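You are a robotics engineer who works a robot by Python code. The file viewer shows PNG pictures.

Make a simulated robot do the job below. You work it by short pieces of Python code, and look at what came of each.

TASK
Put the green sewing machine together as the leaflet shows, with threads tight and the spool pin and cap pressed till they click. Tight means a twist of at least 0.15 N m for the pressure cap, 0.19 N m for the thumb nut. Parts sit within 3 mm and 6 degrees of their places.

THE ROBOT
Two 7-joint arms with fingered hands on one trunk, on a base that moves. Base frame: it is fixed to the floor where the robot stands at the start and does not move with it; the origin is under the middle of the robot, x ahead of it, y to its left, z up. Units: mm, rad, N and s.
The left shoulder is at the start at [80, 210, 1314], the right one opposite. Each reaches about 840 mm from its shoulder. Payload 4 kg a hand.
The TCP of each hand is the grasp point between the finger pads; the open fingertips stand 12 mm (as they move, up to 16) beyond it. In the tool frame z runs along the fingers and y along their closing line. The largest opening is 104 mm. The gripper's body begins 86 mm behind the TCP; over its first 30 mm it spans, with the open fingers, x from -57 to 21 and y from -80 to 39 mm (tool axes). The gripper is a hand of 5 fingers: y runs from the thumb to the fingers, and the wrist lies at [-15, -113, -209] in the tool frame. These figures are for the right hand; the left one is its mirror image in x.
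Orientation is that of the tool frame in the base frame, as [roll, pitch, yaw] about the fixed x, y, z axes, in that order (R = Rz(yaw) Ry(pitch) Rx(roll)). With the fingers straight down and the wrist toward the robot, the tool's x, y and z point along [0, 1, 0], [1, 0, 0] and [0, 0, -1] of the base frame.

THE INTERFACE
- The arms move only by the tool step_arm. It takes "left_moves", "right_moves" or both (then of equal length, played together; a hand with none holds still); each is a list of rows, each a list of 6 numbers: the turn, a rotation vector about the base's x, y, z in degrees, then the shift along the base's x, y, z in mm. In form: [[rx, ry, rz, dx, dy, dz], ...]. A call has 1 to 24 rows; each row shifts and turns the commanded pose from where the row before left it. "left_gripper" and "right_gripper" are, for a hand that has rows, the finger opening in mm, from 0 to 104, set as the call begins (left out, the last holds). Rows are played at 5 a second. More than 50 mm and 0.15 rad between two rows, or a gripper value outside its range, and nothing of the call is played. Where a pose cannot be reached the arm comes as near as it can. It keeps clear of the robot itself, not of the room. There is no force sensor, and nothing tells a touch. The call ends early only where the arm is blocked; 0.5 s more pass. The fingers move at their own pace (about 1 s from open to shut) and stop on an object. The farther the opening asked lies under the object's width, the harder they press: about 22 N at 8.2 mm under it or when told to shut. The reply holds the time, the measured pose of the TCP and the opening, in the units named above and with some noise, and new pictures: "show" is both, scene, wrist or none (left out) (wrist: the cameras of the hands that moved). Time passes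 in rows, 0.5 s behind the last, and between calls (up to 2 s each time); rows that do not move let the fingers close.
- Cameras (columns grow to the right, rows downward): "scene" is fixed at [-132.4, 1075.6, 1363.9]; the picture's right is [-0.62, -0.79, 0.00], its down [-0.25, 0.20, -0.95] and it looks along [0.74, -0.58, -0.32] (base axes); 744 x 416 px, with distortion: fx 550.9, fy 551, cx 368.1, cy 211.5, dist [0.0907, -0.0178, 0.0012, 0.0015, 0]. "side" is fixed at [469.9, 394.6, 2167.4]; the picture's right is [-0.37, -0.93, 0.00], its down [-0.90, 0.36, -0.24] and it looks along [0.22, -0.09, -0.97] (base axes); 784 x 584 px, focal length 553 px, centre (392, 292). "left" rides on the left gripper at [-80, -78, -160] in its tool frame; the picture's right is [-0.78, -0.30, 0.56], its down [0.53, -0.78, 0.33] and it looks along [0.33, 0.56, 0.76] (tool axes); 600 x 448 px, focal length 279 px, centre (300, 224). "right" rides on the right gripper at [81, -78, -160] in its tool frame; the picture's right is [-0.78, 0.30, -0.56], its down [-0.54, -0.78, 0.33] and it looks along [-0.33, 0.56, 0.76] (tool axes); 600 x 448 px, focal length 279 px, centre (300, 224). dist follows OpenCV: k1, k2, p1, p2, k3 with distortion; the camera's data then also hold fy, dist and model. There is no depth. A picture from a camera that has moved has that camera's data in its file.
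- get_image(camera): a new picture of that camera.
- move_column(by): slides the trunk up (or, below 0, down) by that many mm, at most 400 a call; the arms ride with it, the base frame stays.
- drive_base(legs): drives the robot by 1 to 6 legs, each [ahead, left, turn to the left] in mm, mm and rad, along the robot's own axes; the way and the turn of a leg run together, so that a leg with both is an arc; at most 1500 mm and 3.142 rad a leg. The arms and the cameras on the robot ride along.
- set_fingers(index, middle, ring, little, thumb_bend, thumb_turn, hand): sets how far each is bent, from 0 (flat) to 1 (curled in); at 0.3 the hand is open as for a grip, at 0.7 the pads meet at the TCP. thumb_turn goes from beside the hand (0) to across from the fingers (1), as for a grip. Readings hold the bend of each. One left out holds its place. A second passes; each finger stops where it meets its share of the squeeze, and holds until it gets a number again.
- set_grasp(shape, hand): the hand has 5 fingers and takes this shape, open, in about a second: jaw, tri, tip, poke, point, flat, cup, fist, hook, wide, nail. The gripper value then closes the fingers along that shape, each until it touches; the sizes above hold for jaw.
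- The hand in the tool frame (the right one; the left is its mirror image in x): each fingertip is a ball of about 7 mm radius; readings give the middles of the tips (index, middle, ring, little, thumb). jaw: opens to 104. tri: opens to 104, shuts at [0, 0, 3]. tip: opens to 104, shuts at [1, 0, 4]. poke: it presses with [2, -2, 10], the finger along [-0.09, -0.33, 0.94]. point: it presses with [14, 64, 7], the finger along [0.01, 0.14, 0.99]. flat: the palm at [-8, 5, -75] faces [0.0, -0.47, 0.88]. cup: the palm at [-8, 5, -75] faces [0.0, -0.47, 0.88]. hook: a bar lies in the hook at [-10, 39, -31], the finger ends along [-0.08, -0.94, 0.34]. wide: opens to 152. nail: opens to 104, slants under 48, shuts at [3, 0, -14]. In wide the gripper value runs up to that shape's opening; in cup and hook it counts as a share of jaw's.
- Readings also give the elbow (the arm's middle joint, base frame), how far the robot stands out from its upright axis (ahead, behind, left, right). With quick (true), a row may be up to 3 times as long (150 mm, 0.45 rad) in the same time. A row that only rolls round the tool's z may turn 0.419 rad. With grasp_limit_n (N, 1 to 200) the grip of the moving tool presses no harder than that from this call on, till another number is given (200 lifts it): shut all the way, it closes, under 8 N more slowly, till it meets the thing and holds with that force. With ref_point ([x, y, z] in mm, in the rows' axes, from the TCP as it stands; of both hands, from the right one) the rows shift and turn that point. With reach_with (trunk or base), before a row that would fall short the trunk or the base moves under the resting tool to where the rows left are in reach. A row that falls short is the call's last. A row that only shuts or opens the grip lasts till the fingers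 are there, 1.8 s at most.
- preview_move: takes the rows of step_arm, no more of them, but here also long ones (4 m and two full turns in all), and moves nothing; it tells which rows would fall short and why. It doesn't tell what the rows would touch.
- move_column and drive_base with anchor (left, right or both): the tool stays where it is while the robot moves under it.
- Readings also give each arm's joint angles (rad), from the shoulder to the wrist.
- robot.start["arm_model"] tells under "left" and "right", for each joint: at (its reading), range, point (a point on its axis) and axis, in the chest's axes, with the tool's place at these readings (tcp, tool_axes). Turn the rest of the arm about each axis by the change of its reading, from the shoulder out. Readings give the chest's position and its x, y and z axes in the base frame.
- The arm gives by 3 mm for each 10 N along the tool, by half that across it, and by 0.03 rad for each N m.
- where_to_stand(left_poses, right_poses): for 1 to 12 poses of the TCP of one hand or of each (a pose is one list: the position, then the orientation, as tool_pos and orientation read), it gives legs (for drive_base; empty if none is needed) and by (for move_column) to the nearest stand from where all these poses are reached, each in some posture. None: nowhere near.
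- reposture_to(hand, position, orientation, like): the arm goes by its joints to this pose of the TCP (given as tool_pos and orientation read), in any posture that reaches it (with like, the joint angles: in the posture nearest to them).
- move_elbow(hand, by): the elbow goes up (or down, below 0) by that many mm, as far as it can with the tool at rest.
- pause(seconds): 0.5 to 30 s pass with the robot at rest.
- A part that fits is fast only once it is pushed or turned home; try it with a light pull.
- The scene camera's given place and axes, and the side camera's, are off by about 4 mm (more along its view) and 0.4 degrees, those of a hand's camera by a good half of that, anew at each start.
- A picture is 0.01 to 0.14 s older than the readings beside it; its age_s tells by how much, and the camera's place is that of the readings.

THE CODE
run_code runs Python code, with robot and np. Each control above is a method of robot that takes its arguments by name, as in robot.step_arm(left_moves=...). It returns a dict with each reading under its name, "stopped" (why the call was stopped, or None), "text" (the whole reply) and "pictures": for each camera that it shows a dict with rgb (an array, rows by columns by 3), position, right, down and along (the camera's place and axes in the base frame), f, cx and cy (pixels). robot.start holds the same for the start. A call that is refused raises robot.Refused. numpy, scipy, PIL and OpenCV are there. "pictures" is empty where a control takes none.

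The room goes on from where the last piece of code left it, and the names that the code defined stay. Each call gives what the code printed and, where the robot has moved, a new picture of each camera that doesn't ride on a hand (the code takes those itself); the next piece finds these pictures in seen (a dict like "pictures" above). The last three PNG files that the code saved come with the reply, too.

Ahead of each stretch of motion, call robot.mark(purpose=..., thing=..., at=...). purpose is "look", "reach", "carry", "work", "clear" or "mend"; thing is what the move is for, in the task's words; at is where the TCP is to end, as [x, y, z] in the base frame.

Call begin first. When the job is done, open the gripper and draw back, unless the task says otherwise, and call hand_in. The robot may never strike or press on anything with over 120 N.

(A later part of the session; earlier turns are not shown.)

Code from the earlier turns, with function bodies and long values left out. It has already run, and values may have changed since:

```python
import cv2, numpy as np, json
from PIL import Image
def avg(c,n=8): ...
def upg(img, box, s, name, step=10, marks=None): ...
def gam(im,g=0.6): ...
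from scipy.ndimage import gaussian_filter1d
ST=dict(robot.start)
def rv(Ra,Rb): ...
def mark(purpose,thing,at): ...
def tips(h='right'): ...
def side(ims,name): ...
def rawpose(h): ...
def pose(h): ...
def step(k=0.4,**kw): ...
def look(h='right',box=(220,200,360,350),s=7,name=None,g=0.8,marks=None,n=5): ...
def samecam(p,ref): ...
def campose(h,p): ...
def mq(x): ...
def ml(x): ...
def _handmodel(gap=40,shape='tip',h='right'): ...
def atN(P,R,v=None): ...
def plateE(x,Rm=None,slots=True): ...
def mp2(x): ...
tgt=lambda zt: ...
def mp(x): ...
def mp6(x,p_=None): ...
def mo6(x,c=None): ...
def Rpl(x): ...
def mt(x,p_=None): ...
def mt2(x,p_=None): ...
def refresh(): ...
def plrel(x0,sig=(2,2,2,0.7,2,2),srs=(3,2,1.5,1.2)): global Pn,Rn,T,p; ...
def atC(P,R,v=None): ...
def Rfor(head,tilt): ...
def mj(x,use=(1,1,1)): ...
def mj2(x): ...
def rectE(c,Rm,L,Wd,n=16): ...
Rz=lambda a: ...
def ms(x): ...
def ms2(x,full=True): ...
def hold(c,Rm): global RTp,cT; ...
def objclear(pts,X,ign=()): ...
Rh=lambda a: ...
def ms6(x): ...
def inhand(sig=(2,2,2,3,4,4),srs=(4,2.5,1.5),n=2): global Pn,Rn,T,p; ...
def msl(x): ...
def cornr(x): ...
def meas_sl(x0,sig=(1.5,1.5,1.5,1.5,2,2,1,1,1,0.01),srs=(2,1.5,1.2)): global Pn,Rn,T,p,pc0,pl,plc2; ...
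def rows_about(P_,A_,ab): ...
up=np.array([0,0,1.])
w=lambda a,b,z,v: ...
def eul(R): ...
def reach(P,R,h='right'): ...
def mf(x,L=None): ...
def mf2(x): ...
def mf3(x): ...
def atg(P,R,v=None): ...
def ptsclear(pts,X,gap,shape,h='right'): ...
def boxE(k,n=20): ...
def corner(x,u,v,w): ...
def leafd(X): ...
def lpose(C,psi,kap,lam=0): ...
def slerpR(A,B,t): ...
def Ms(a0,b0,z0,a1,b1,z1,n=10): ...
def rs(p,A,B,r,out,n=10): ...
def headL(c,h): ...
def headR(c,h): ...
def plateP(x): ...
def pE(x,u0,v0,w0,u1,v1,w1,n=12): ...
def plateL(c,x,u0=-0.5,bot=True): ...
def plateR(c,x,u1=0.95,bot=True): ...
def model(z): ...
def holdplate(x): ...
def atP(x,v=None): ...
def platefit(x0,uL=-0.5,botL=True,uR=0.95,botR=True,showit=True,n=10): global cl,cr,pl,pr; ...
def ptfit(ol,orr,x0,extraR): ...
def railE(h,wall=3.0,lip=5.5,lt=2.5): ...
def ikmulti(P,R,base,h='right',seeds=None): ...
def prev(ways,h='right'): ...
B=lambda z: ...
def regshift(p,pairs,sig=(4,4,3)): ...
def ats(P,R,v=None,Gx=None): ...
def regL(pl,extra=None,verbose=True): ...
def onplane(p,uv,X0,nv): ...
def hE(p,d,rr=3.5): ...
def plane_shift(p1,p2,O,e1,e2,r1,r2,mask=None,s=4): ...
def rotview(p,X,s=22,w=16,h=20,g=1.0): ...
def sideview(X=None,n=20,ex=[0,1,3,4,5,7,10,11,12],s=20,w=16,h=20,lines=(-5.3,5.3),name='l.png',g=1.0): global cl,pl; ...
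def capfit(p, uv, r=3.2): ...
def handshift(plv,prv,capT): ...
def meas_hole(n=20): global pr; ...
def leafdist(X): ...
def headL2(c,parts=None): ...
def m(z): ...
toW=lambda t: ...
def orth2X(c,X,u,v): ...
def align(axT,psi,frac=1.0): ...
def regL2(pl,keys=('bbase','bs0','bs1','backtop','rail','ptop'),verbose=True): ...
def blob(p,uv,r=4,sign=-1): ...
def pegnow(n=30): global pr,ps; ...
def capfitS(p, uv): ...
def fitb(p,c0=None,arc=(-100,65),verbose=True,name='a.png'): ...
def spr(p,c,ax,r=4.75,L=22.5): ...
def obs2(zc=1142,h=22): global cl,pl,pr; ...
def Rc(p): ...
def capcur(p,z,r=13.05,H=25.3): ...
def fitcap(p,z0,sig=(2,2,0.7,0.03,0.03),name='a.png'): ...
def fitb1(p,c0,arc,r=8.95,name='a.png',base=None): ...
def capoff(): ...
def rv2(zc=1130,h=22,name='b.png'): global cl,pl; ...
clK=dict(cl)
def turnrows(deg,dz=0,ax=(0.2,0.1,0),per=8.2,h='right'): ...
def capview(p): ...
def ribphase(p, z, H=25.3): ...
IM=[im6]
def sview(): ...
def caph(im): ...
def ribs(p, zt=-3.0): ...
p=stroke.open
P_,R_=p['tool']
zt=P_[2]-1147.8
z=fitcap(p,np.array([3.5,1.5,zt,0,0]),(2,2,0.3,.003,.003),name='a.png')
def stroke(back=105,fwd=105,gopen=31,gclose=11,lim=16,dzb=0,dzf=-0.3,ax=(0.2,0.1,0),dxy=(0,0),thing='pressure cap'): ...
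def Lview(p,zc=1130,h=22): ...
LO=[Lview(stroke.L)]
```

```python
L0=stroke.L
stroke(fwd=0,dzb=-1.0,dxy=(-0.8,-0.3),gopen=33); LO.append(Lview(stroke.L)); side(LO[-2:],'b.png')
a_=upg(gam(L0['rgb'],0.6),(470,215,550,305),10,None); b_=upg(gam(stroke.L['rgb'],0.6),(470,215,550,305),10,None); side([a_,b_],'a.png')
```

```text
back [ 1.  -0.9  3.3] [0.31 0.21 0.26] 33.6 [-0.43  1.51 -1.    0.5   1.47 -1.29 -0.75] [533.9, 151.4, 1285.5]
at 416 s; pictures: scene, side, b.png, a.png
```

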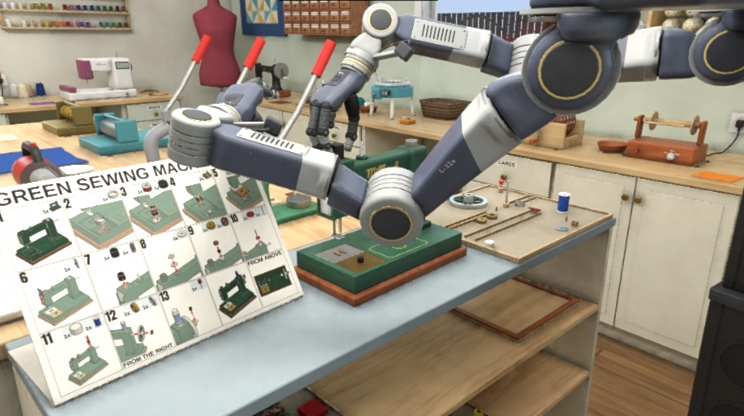

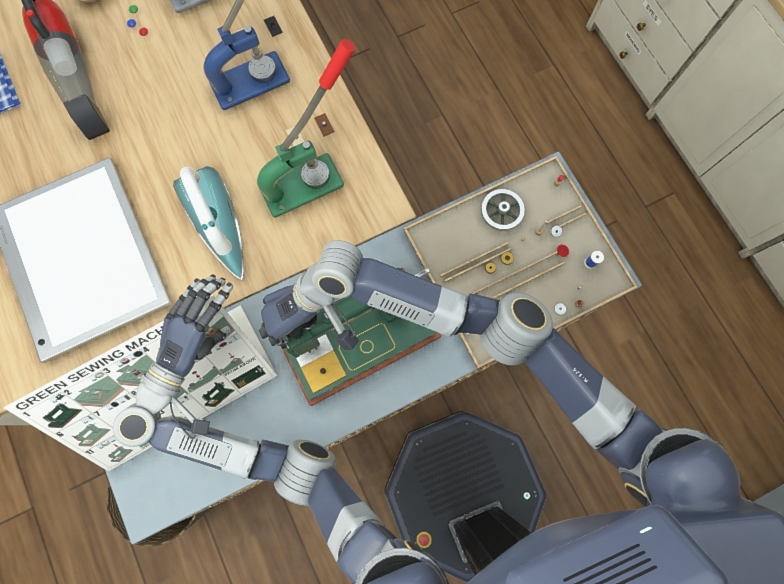

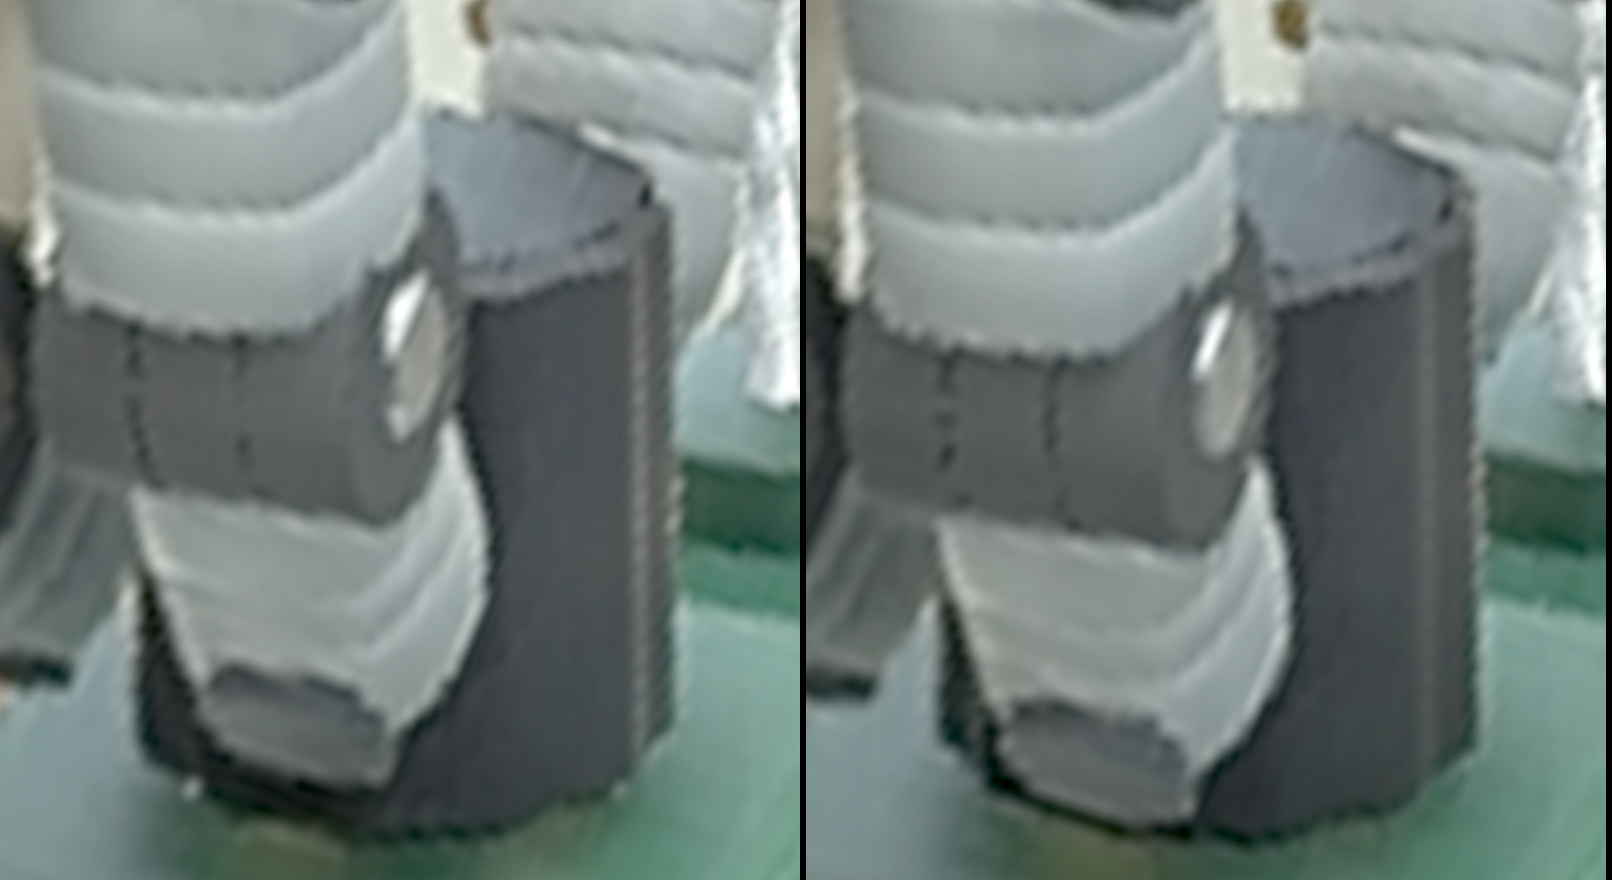

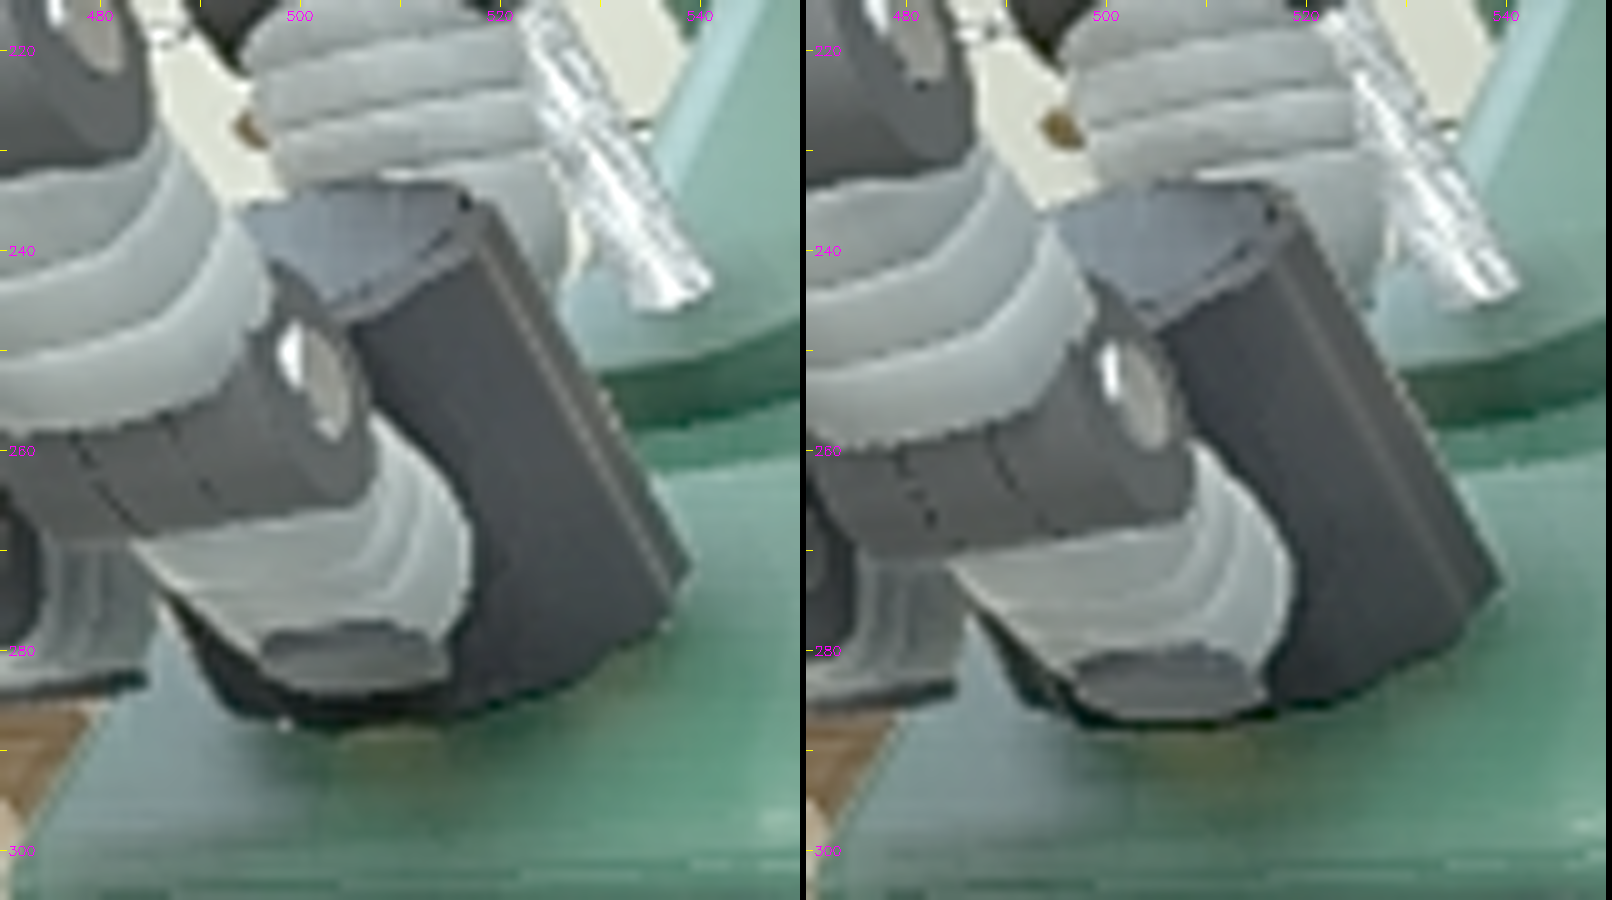

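```python
stroke(back=0,lim=20,gclose=9); sview()
print(caph(IM[-1]),ribs(stroke.p0)[0],ribs(stroke.p1)[0])
```

```text
shut [ 1.8 -0.4  2.1] [0.27 0.17 0.12] 18.8 [[9.9, 15.9, 4.2], [-9.5, 16.2, 2.5], [0.0, -17.7, 3.1]]
fwd [ 0.7 -1.9  2.5] [ 0.04  0.11 -0.22] 18.5 [[9.3, 16.1, 3.5], [-9.7, 14.8, 3.4], [0.9, -18.3, 3.5]] [-0.72  1.6  -1.37  0.49  0.76 -1.6   1.41]
(np.float64(4.25), np.float64(12.6)) (np.float64(15.2), np.float64(0.39), [11.7, -1.7, 1.0]) (np.float64(21.9), np.float64(0.35), [14.1, 1.2, 0.4])
at 420 s; pictures: scene, side, b.png, a.png
```

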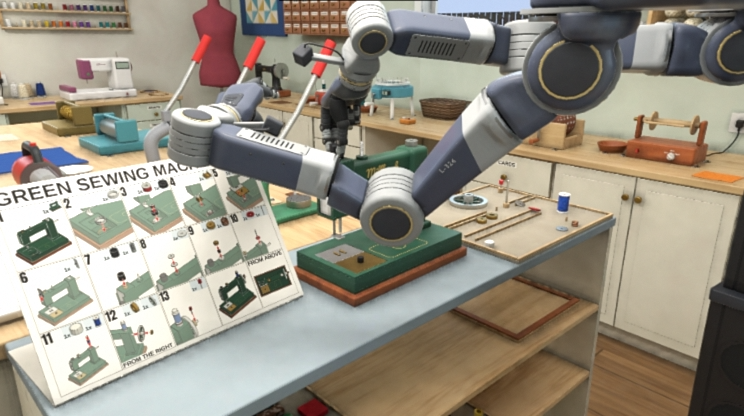

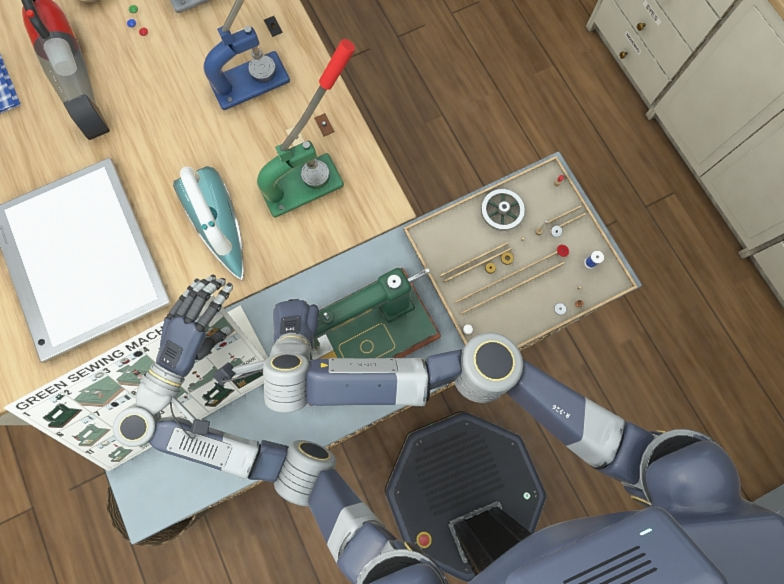

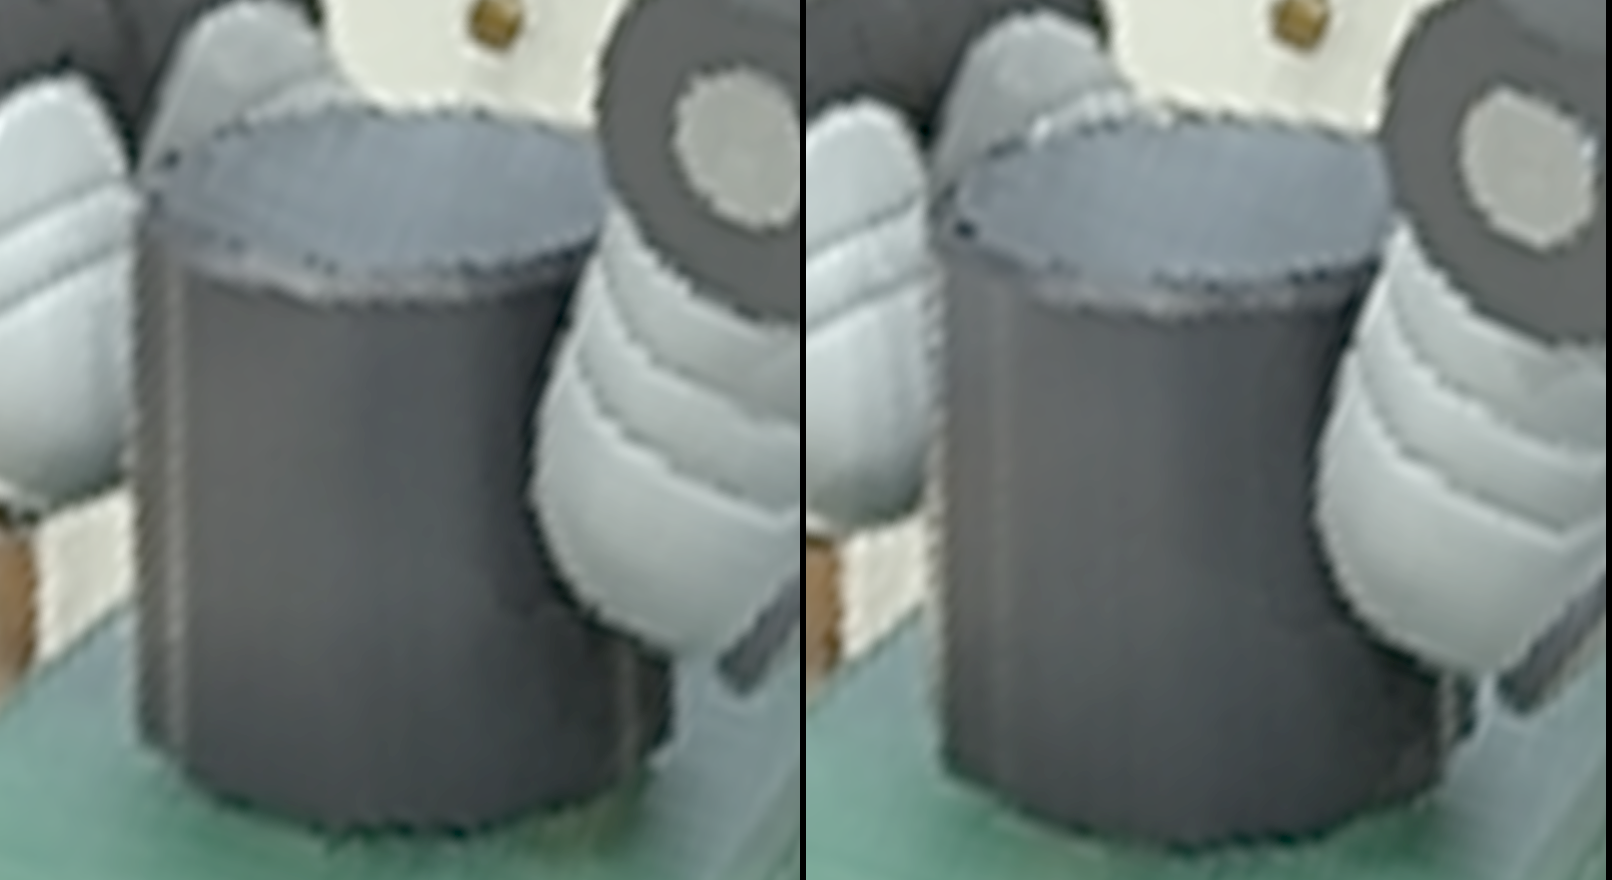

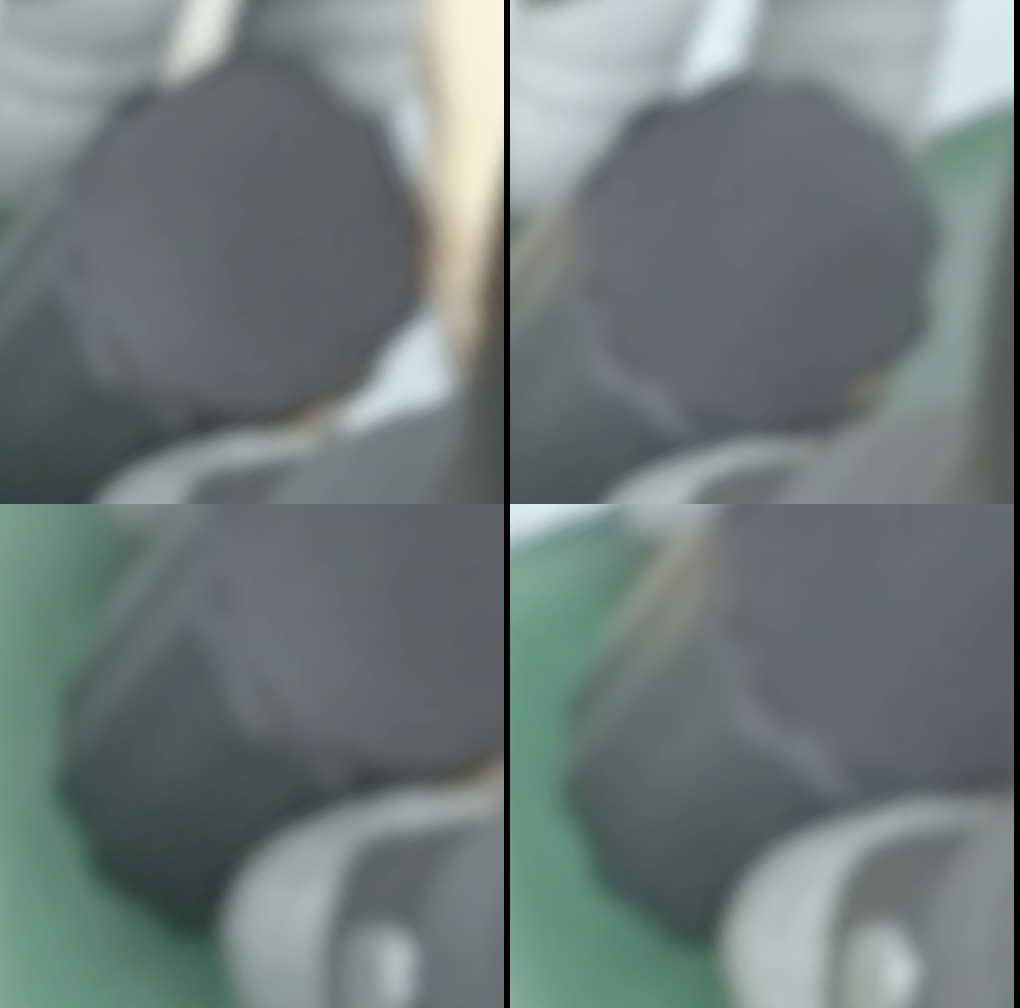

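```python
stroke(lim=20,gclose=9,dzb=-0.2,gopen=33,dxy=(-0.2,-0.4)); sview(); LO.append(Lview(stroke.L)); side(LO[-2:],'c.png')
print(caph(IM[-1]),ribs(stroke.p0)[0],ribs(stroke.p1)[0])
```

```text
back [ 0.8 -1.4  2.9] [0.24 0.07 0.1 ] 31.6 [-0.43  1.5  -1.    0.51  1.47 -1.28 -0.74] [534.5, 150.8, 1285.2]
shut [2.  0.3 2.3] [ 0.29  0.03 -0.04] 19.2 [[9.7, 15.7, 4.4], [-9.6, 15.9, 2.1], [1.2, -18.1, 2.9]]
fwd [ 1.4 -0.9  2.8] [-0.1   0.15 -0.42] 17.6 [[9.7, 15.7, 4.4], [-9.9, 15.5, 2.7], [1.2, -18.8, 3.6]] [-0.73  1.59 -1.37  0.48  0.76 -1.59  1.41]
(np.float64(4.33), np.float64(12.75)) (np.float64(1.7), np.float64(0.31), [14.1, 0.6, 1.6]) (np.float64(1.9), np.float64(0.31), [14.1, 0.8, 0.3])
at 429 s; pictures: scene, side, b.png, a.png, c.png
```

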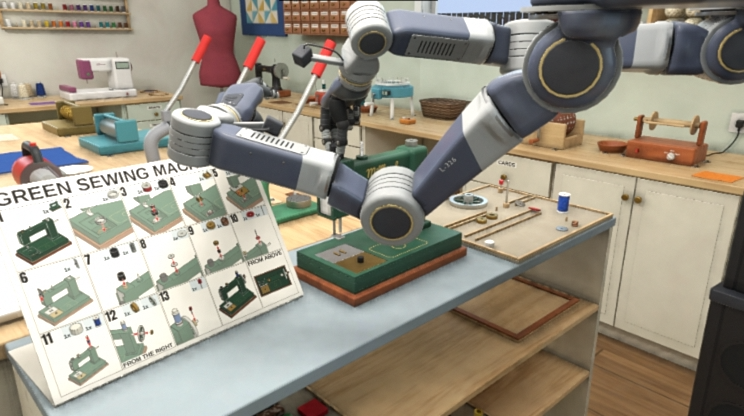

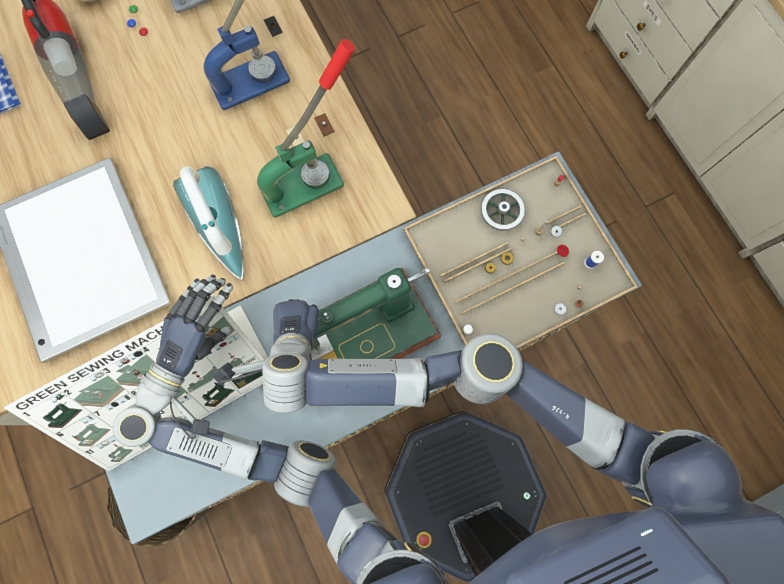

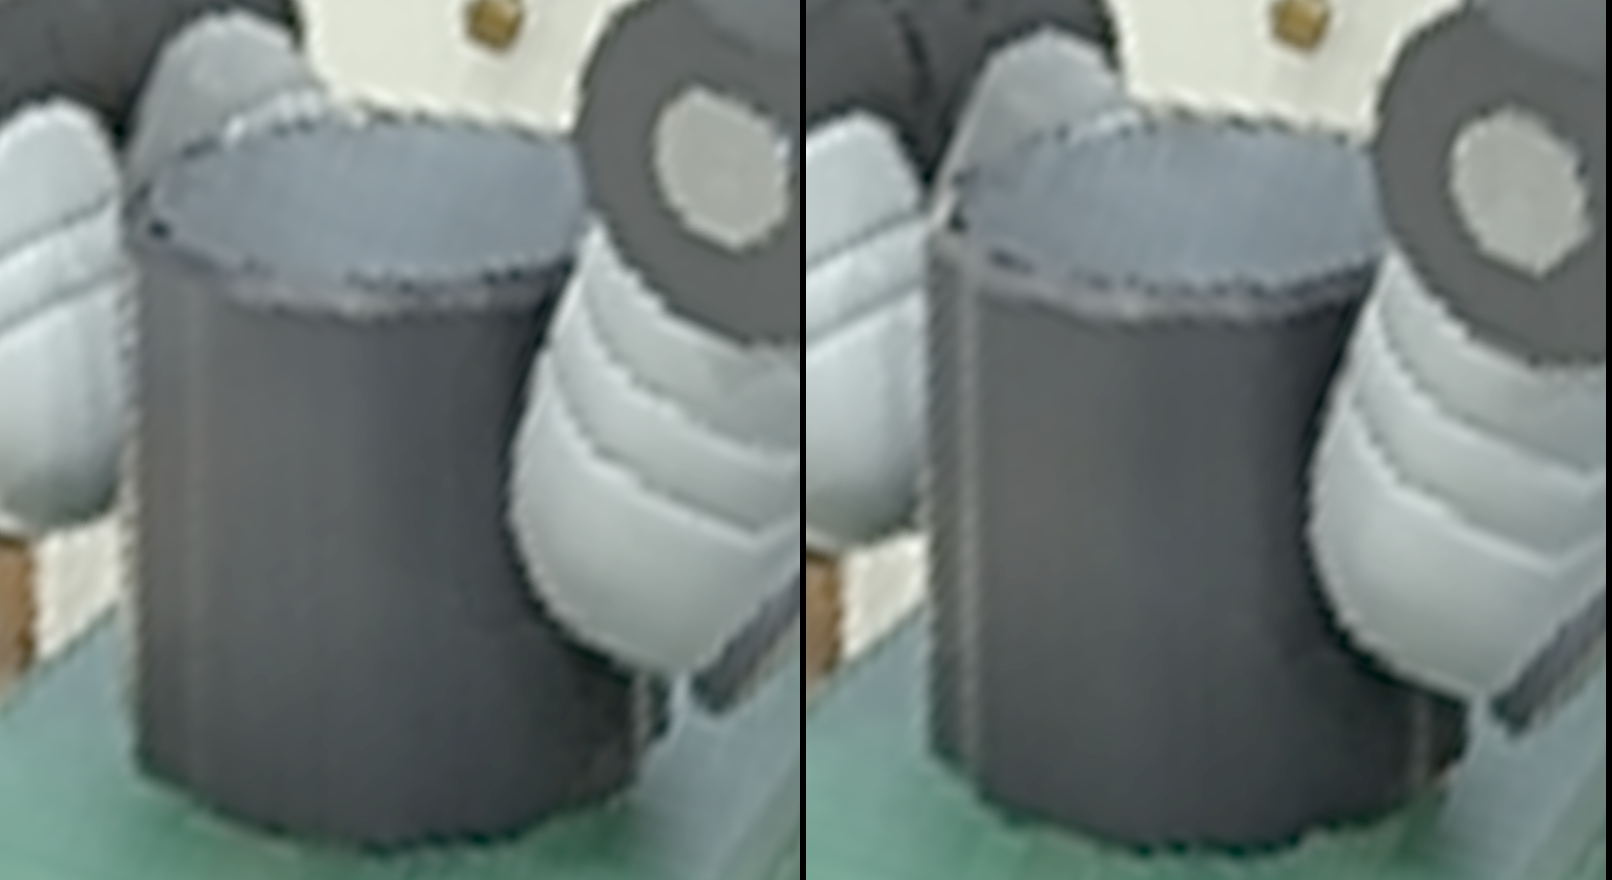

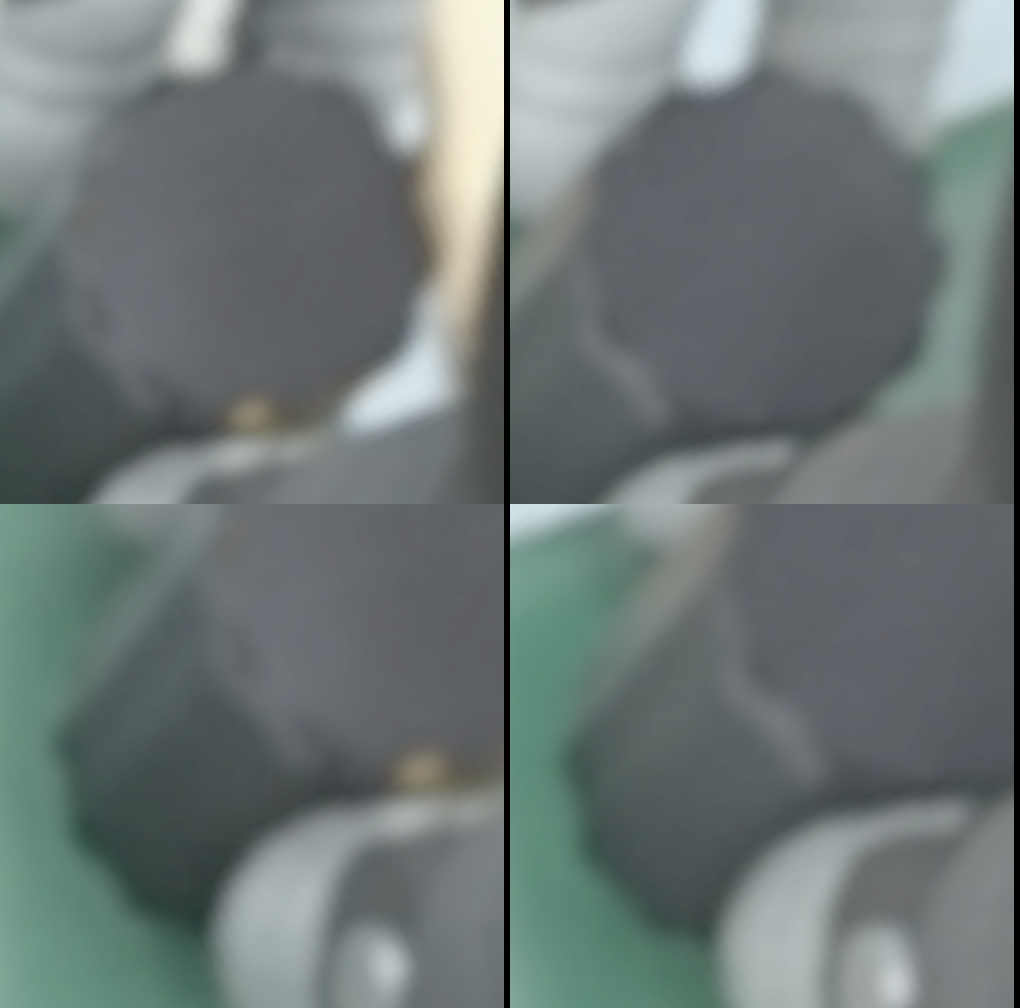

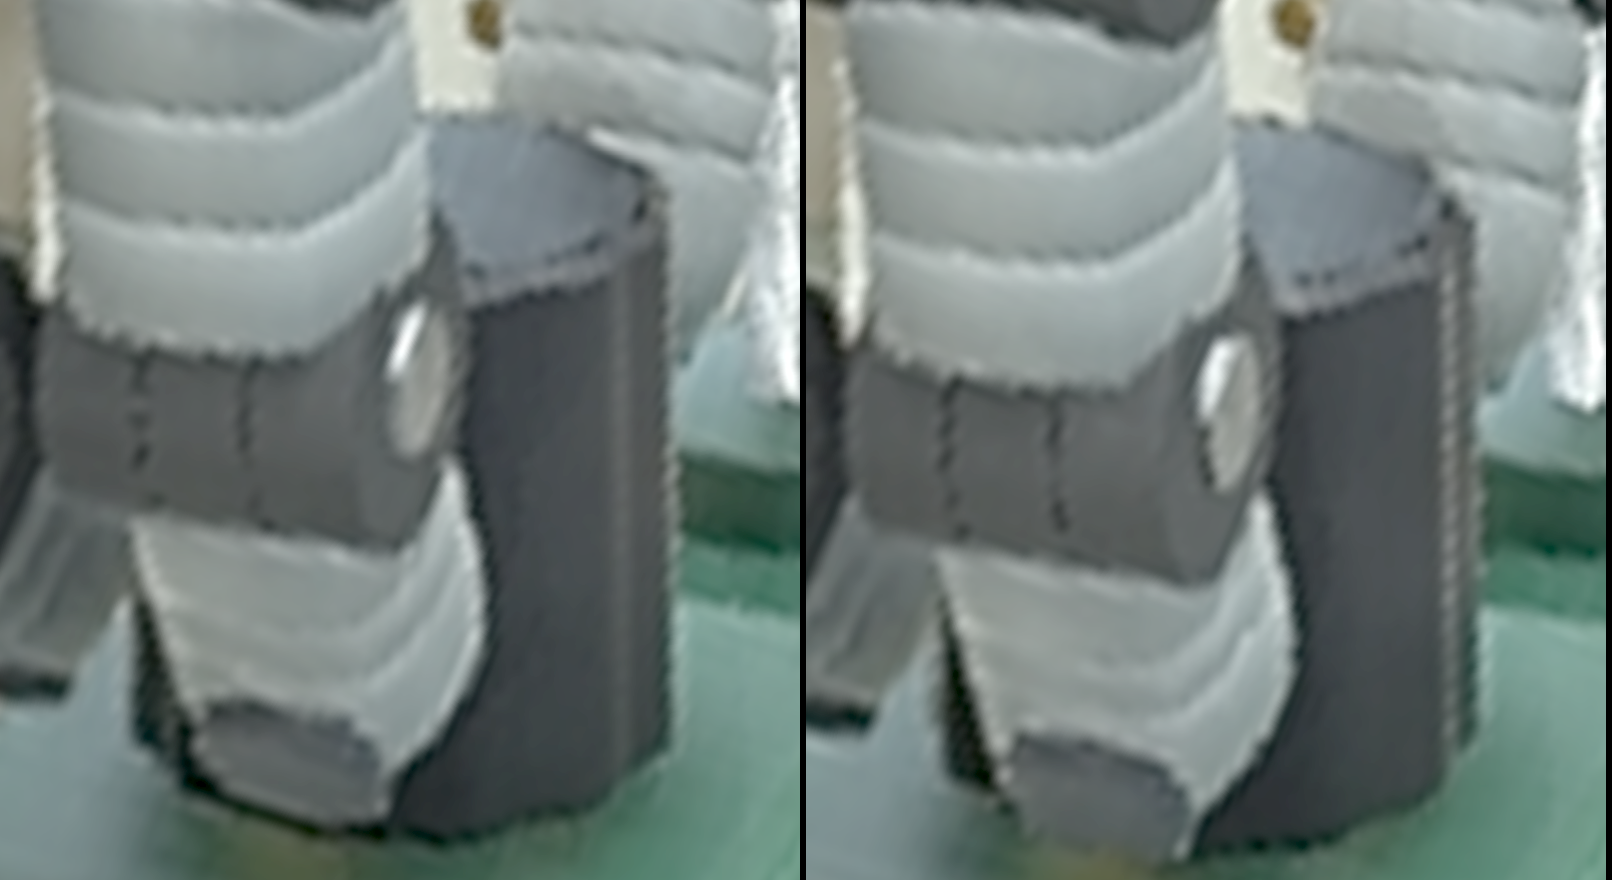

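```python
stroke(lim=20,gclose=9,dzb=0.0,gopen=33,dxy=(0.2,0.2)); sview(); LO.append(Lview(stroke.L))
print(caph(IM[-1]),ribs(stroke.p0)[0],ribs(stroke.p1)[0])
```

```text
back [ 1.5 -0.5  1.7] [ 0.    0.25 -0.22] 33.1 [-0.42  1.52 -1.04  0.5   1.51 -1.27 -0.74] [535.7, 151.7, 1287.6]
shut [ 1.2 -0.5  2.3] [ 0.    0.24 -0.24] 21.5 [[9.7, 18.4, 4.0], [-8.7, 17.6, 3.1], [0.0, -17.5, 1.6]]
fwd [ 0.6 -6.3  4. ] [-0.19 -0.13 -0.36] 18.0 [[9.2, 15.7, 3.6], [-10.5, 10.9, 1.3], [-6.1, -16.1, 2.4]] [-0.72  1.59 -1.38  0.5   0.77 -1.6   1.42]
(np.float64(2.59), np.float64(13.39)) (np.float64(9.5), np.float64(0.36), [13.1, -0.5, 2.2]) (np.float64(19.2), np.float64(0.02), [13.0, 2.9, 0.9])
at 438 s; pictures: scene, side, b.png, a.png
```

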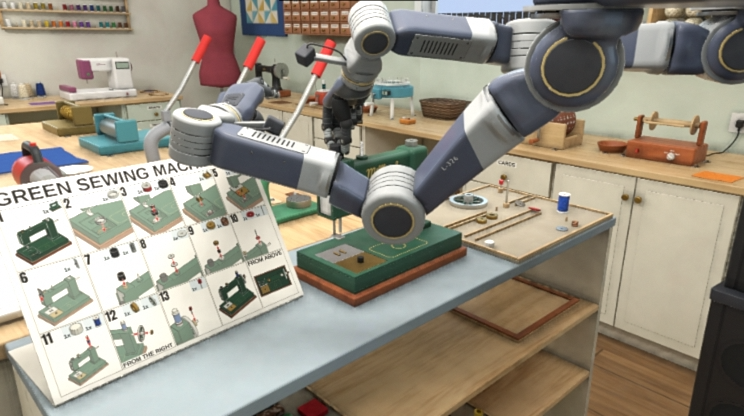

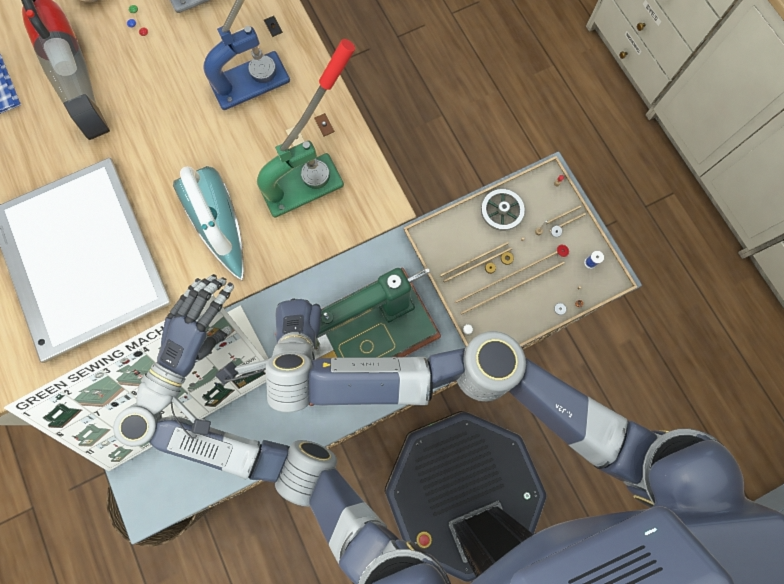

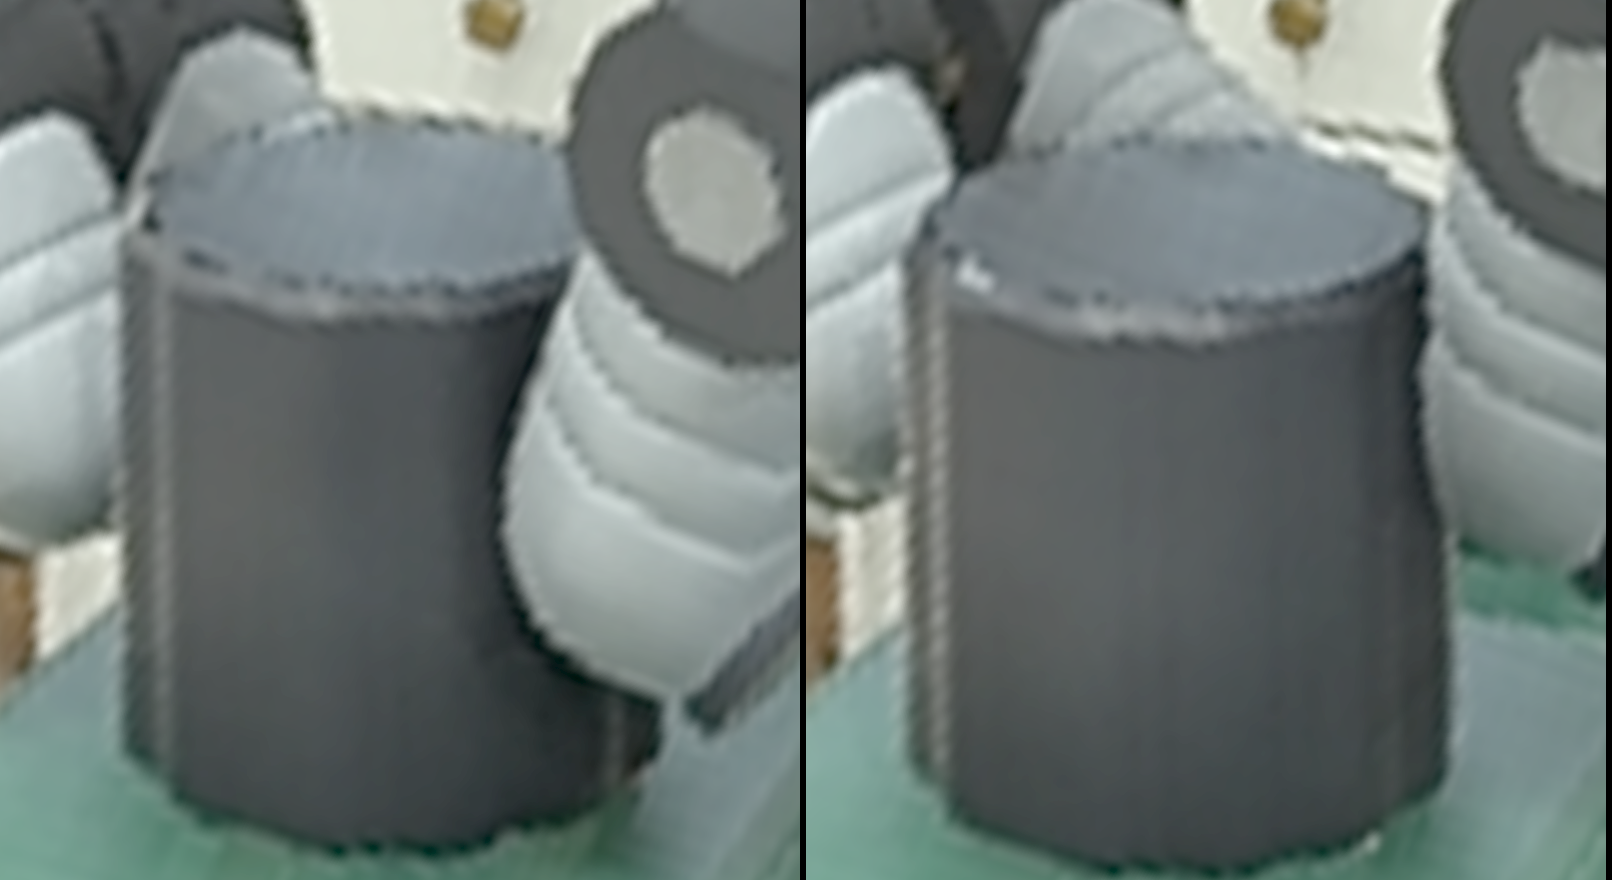

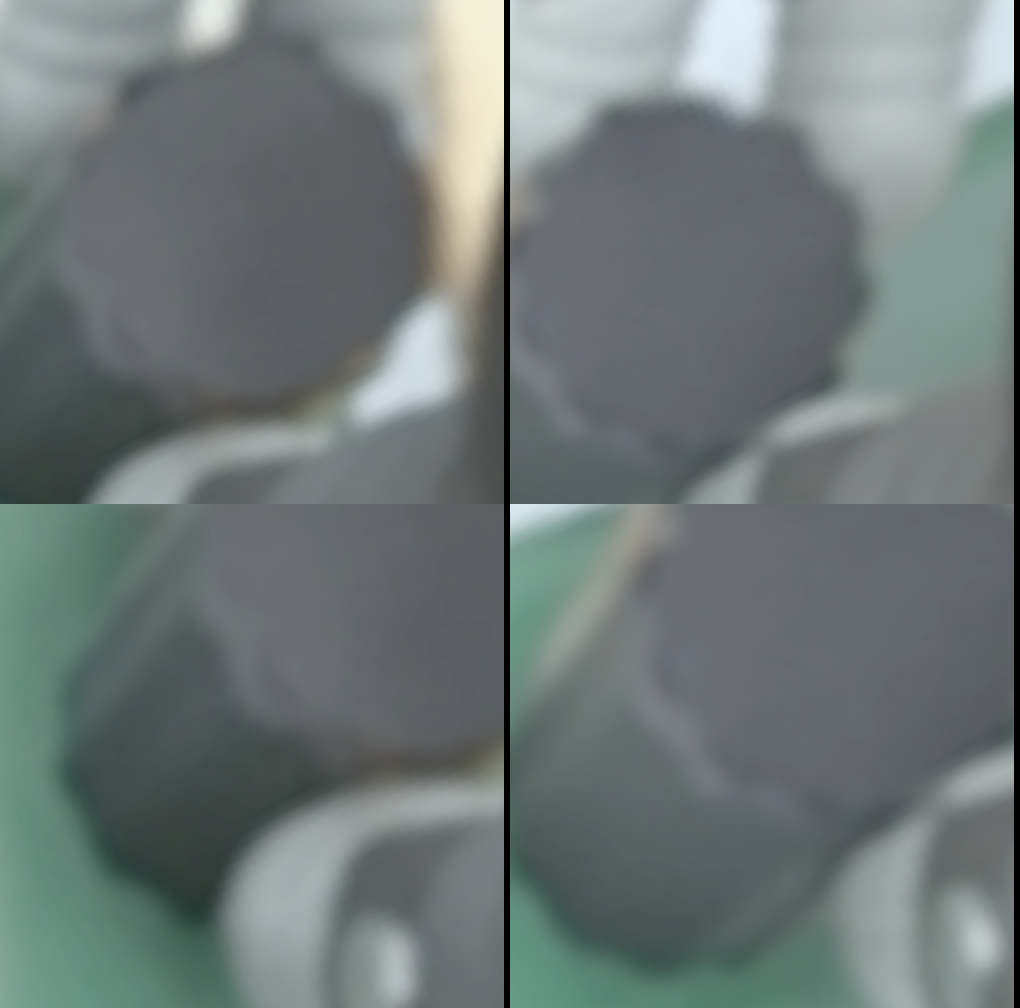

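```python
def rawmeas(h='right',n=1):
    p=robot.get_image(camera=h)['pictures'][h]; return campose(h,p),rawpose(h)
pA=look('right',n=8); mA=rawmeas(); qA=np.array(ST['right_joint angles']); LA=avg('left',6)
mark('work','pressure cap',pose('right')[0])
r=step(k=0,right_moves=[[0.]*6],right_gripper=33); print(step.dev.round(1),step.rdev.round(2),r['right_finger_gap'],tips('right')[[0,1,4]].tolist())
pB=look('right',n=8); mB=rawmeas(); qB=np.array(ST['right_joint angles']); LB=avg('left',6)
for a_,b_ in zip(mA,mB): print('loaded minus free',(b_[1].T@(a_[0]-b_[0])).round(2),np.degrees(b_[1].T@rv(b_[1],a_[1])).round(2))
print(np.degrees(qA-qB).round(2))
side([Lview(LA),Lview(LB)],'b.png')
side([pA['rgb'],pB['rgb']],'a.png')
```

```text
[ 1.8 -1.8  4.2] [-0.09 -0.09 -0.25] 33.8 [[9.0, 22.9, 3.6], [-9.1, 22.8, 4.2], [0.1, -25.1, 3.2]]
loaded minus free [-4.23  0.35  1.14] [-0.07 -0.05  0.1 ]
loaded minus free [-4.98 -0.48 -0.69] [-0.06 -0.12  0.11]
[ 0.34 -0.11  0.    0.63 -0.11 -0.4   0.  ]
at 440 s; pictures: scene, side, b.png, a.png
```

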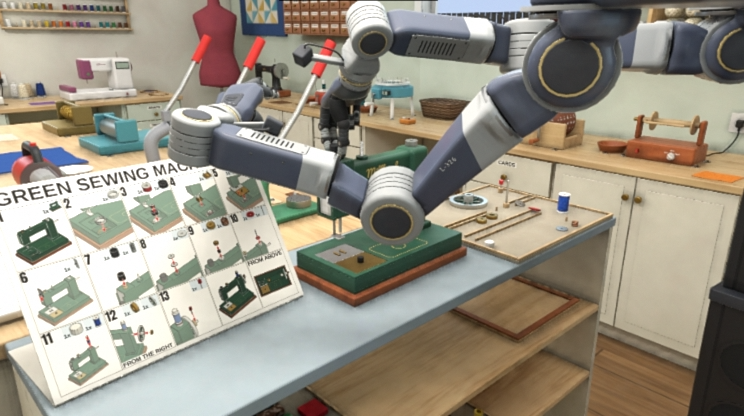

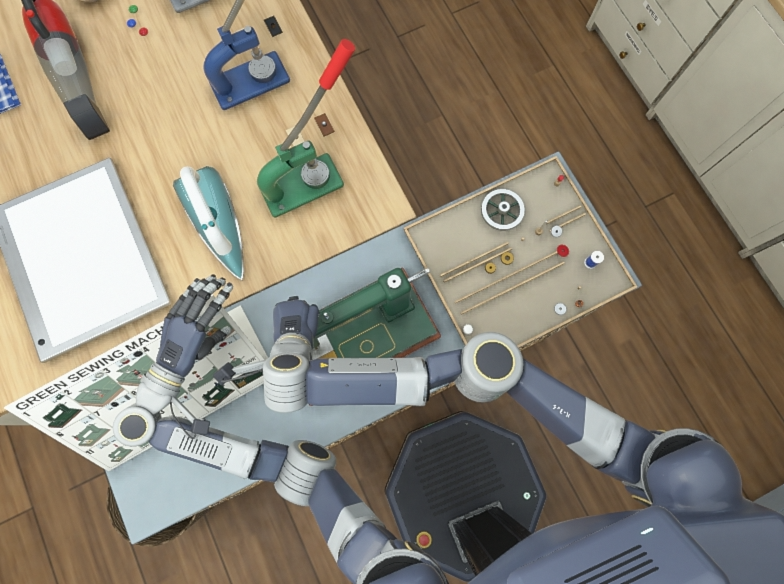

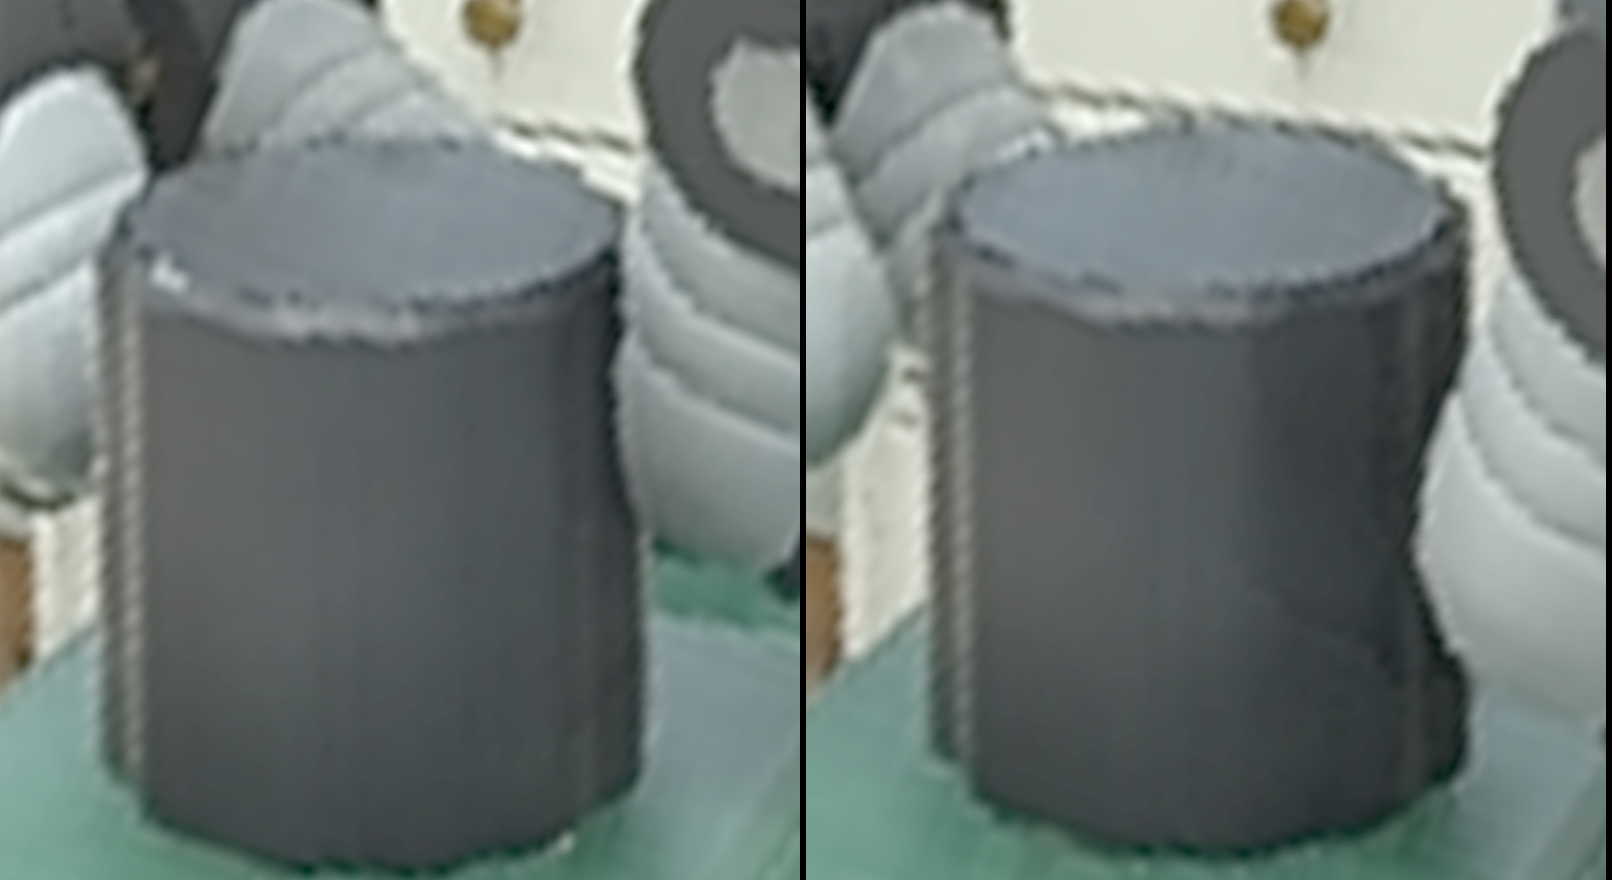

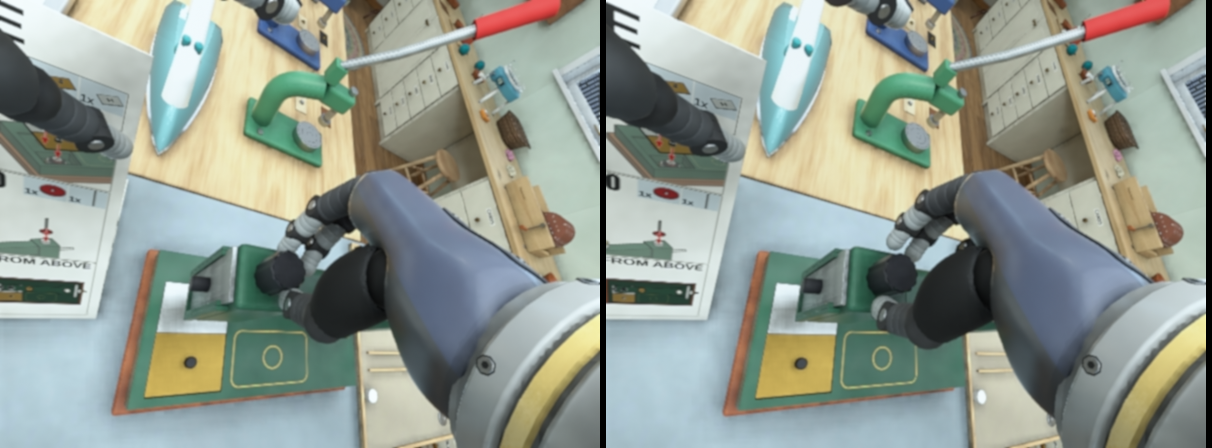

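```python
p=pB; P_,R_=p['tool']; Pm=mB[0][0]
z=fitcap(p,np.array([3.5,1.0,-3.5,0,0]),(2,2,0.5,.003,.003),name='a.png'); print(P_,Pm,'offset',R_@(np.r_[z[:2]-[1.9,0.8],0]))
def stripe(p):
    im=Lview(p).astype(float).mean(2); a=gaussian_filter1d(im[420:700].mean(0),2); return a
import matplotlib
```

```text
cap [ 2.927 -0.298 -4.182 -0.001  0.   ] (30, 0.3)
[ 695.885  502.817 1141.358] [ 697.784  500.47  1145.815] offset [-0.815  1.264 -0.005]
Traceback (most recent call last):
  File "code303", line 5, in <module>
    import matplotlib
ModuleNotFoundError: No module named 'matplotlib'
at 440 s; pictures: a.png
```

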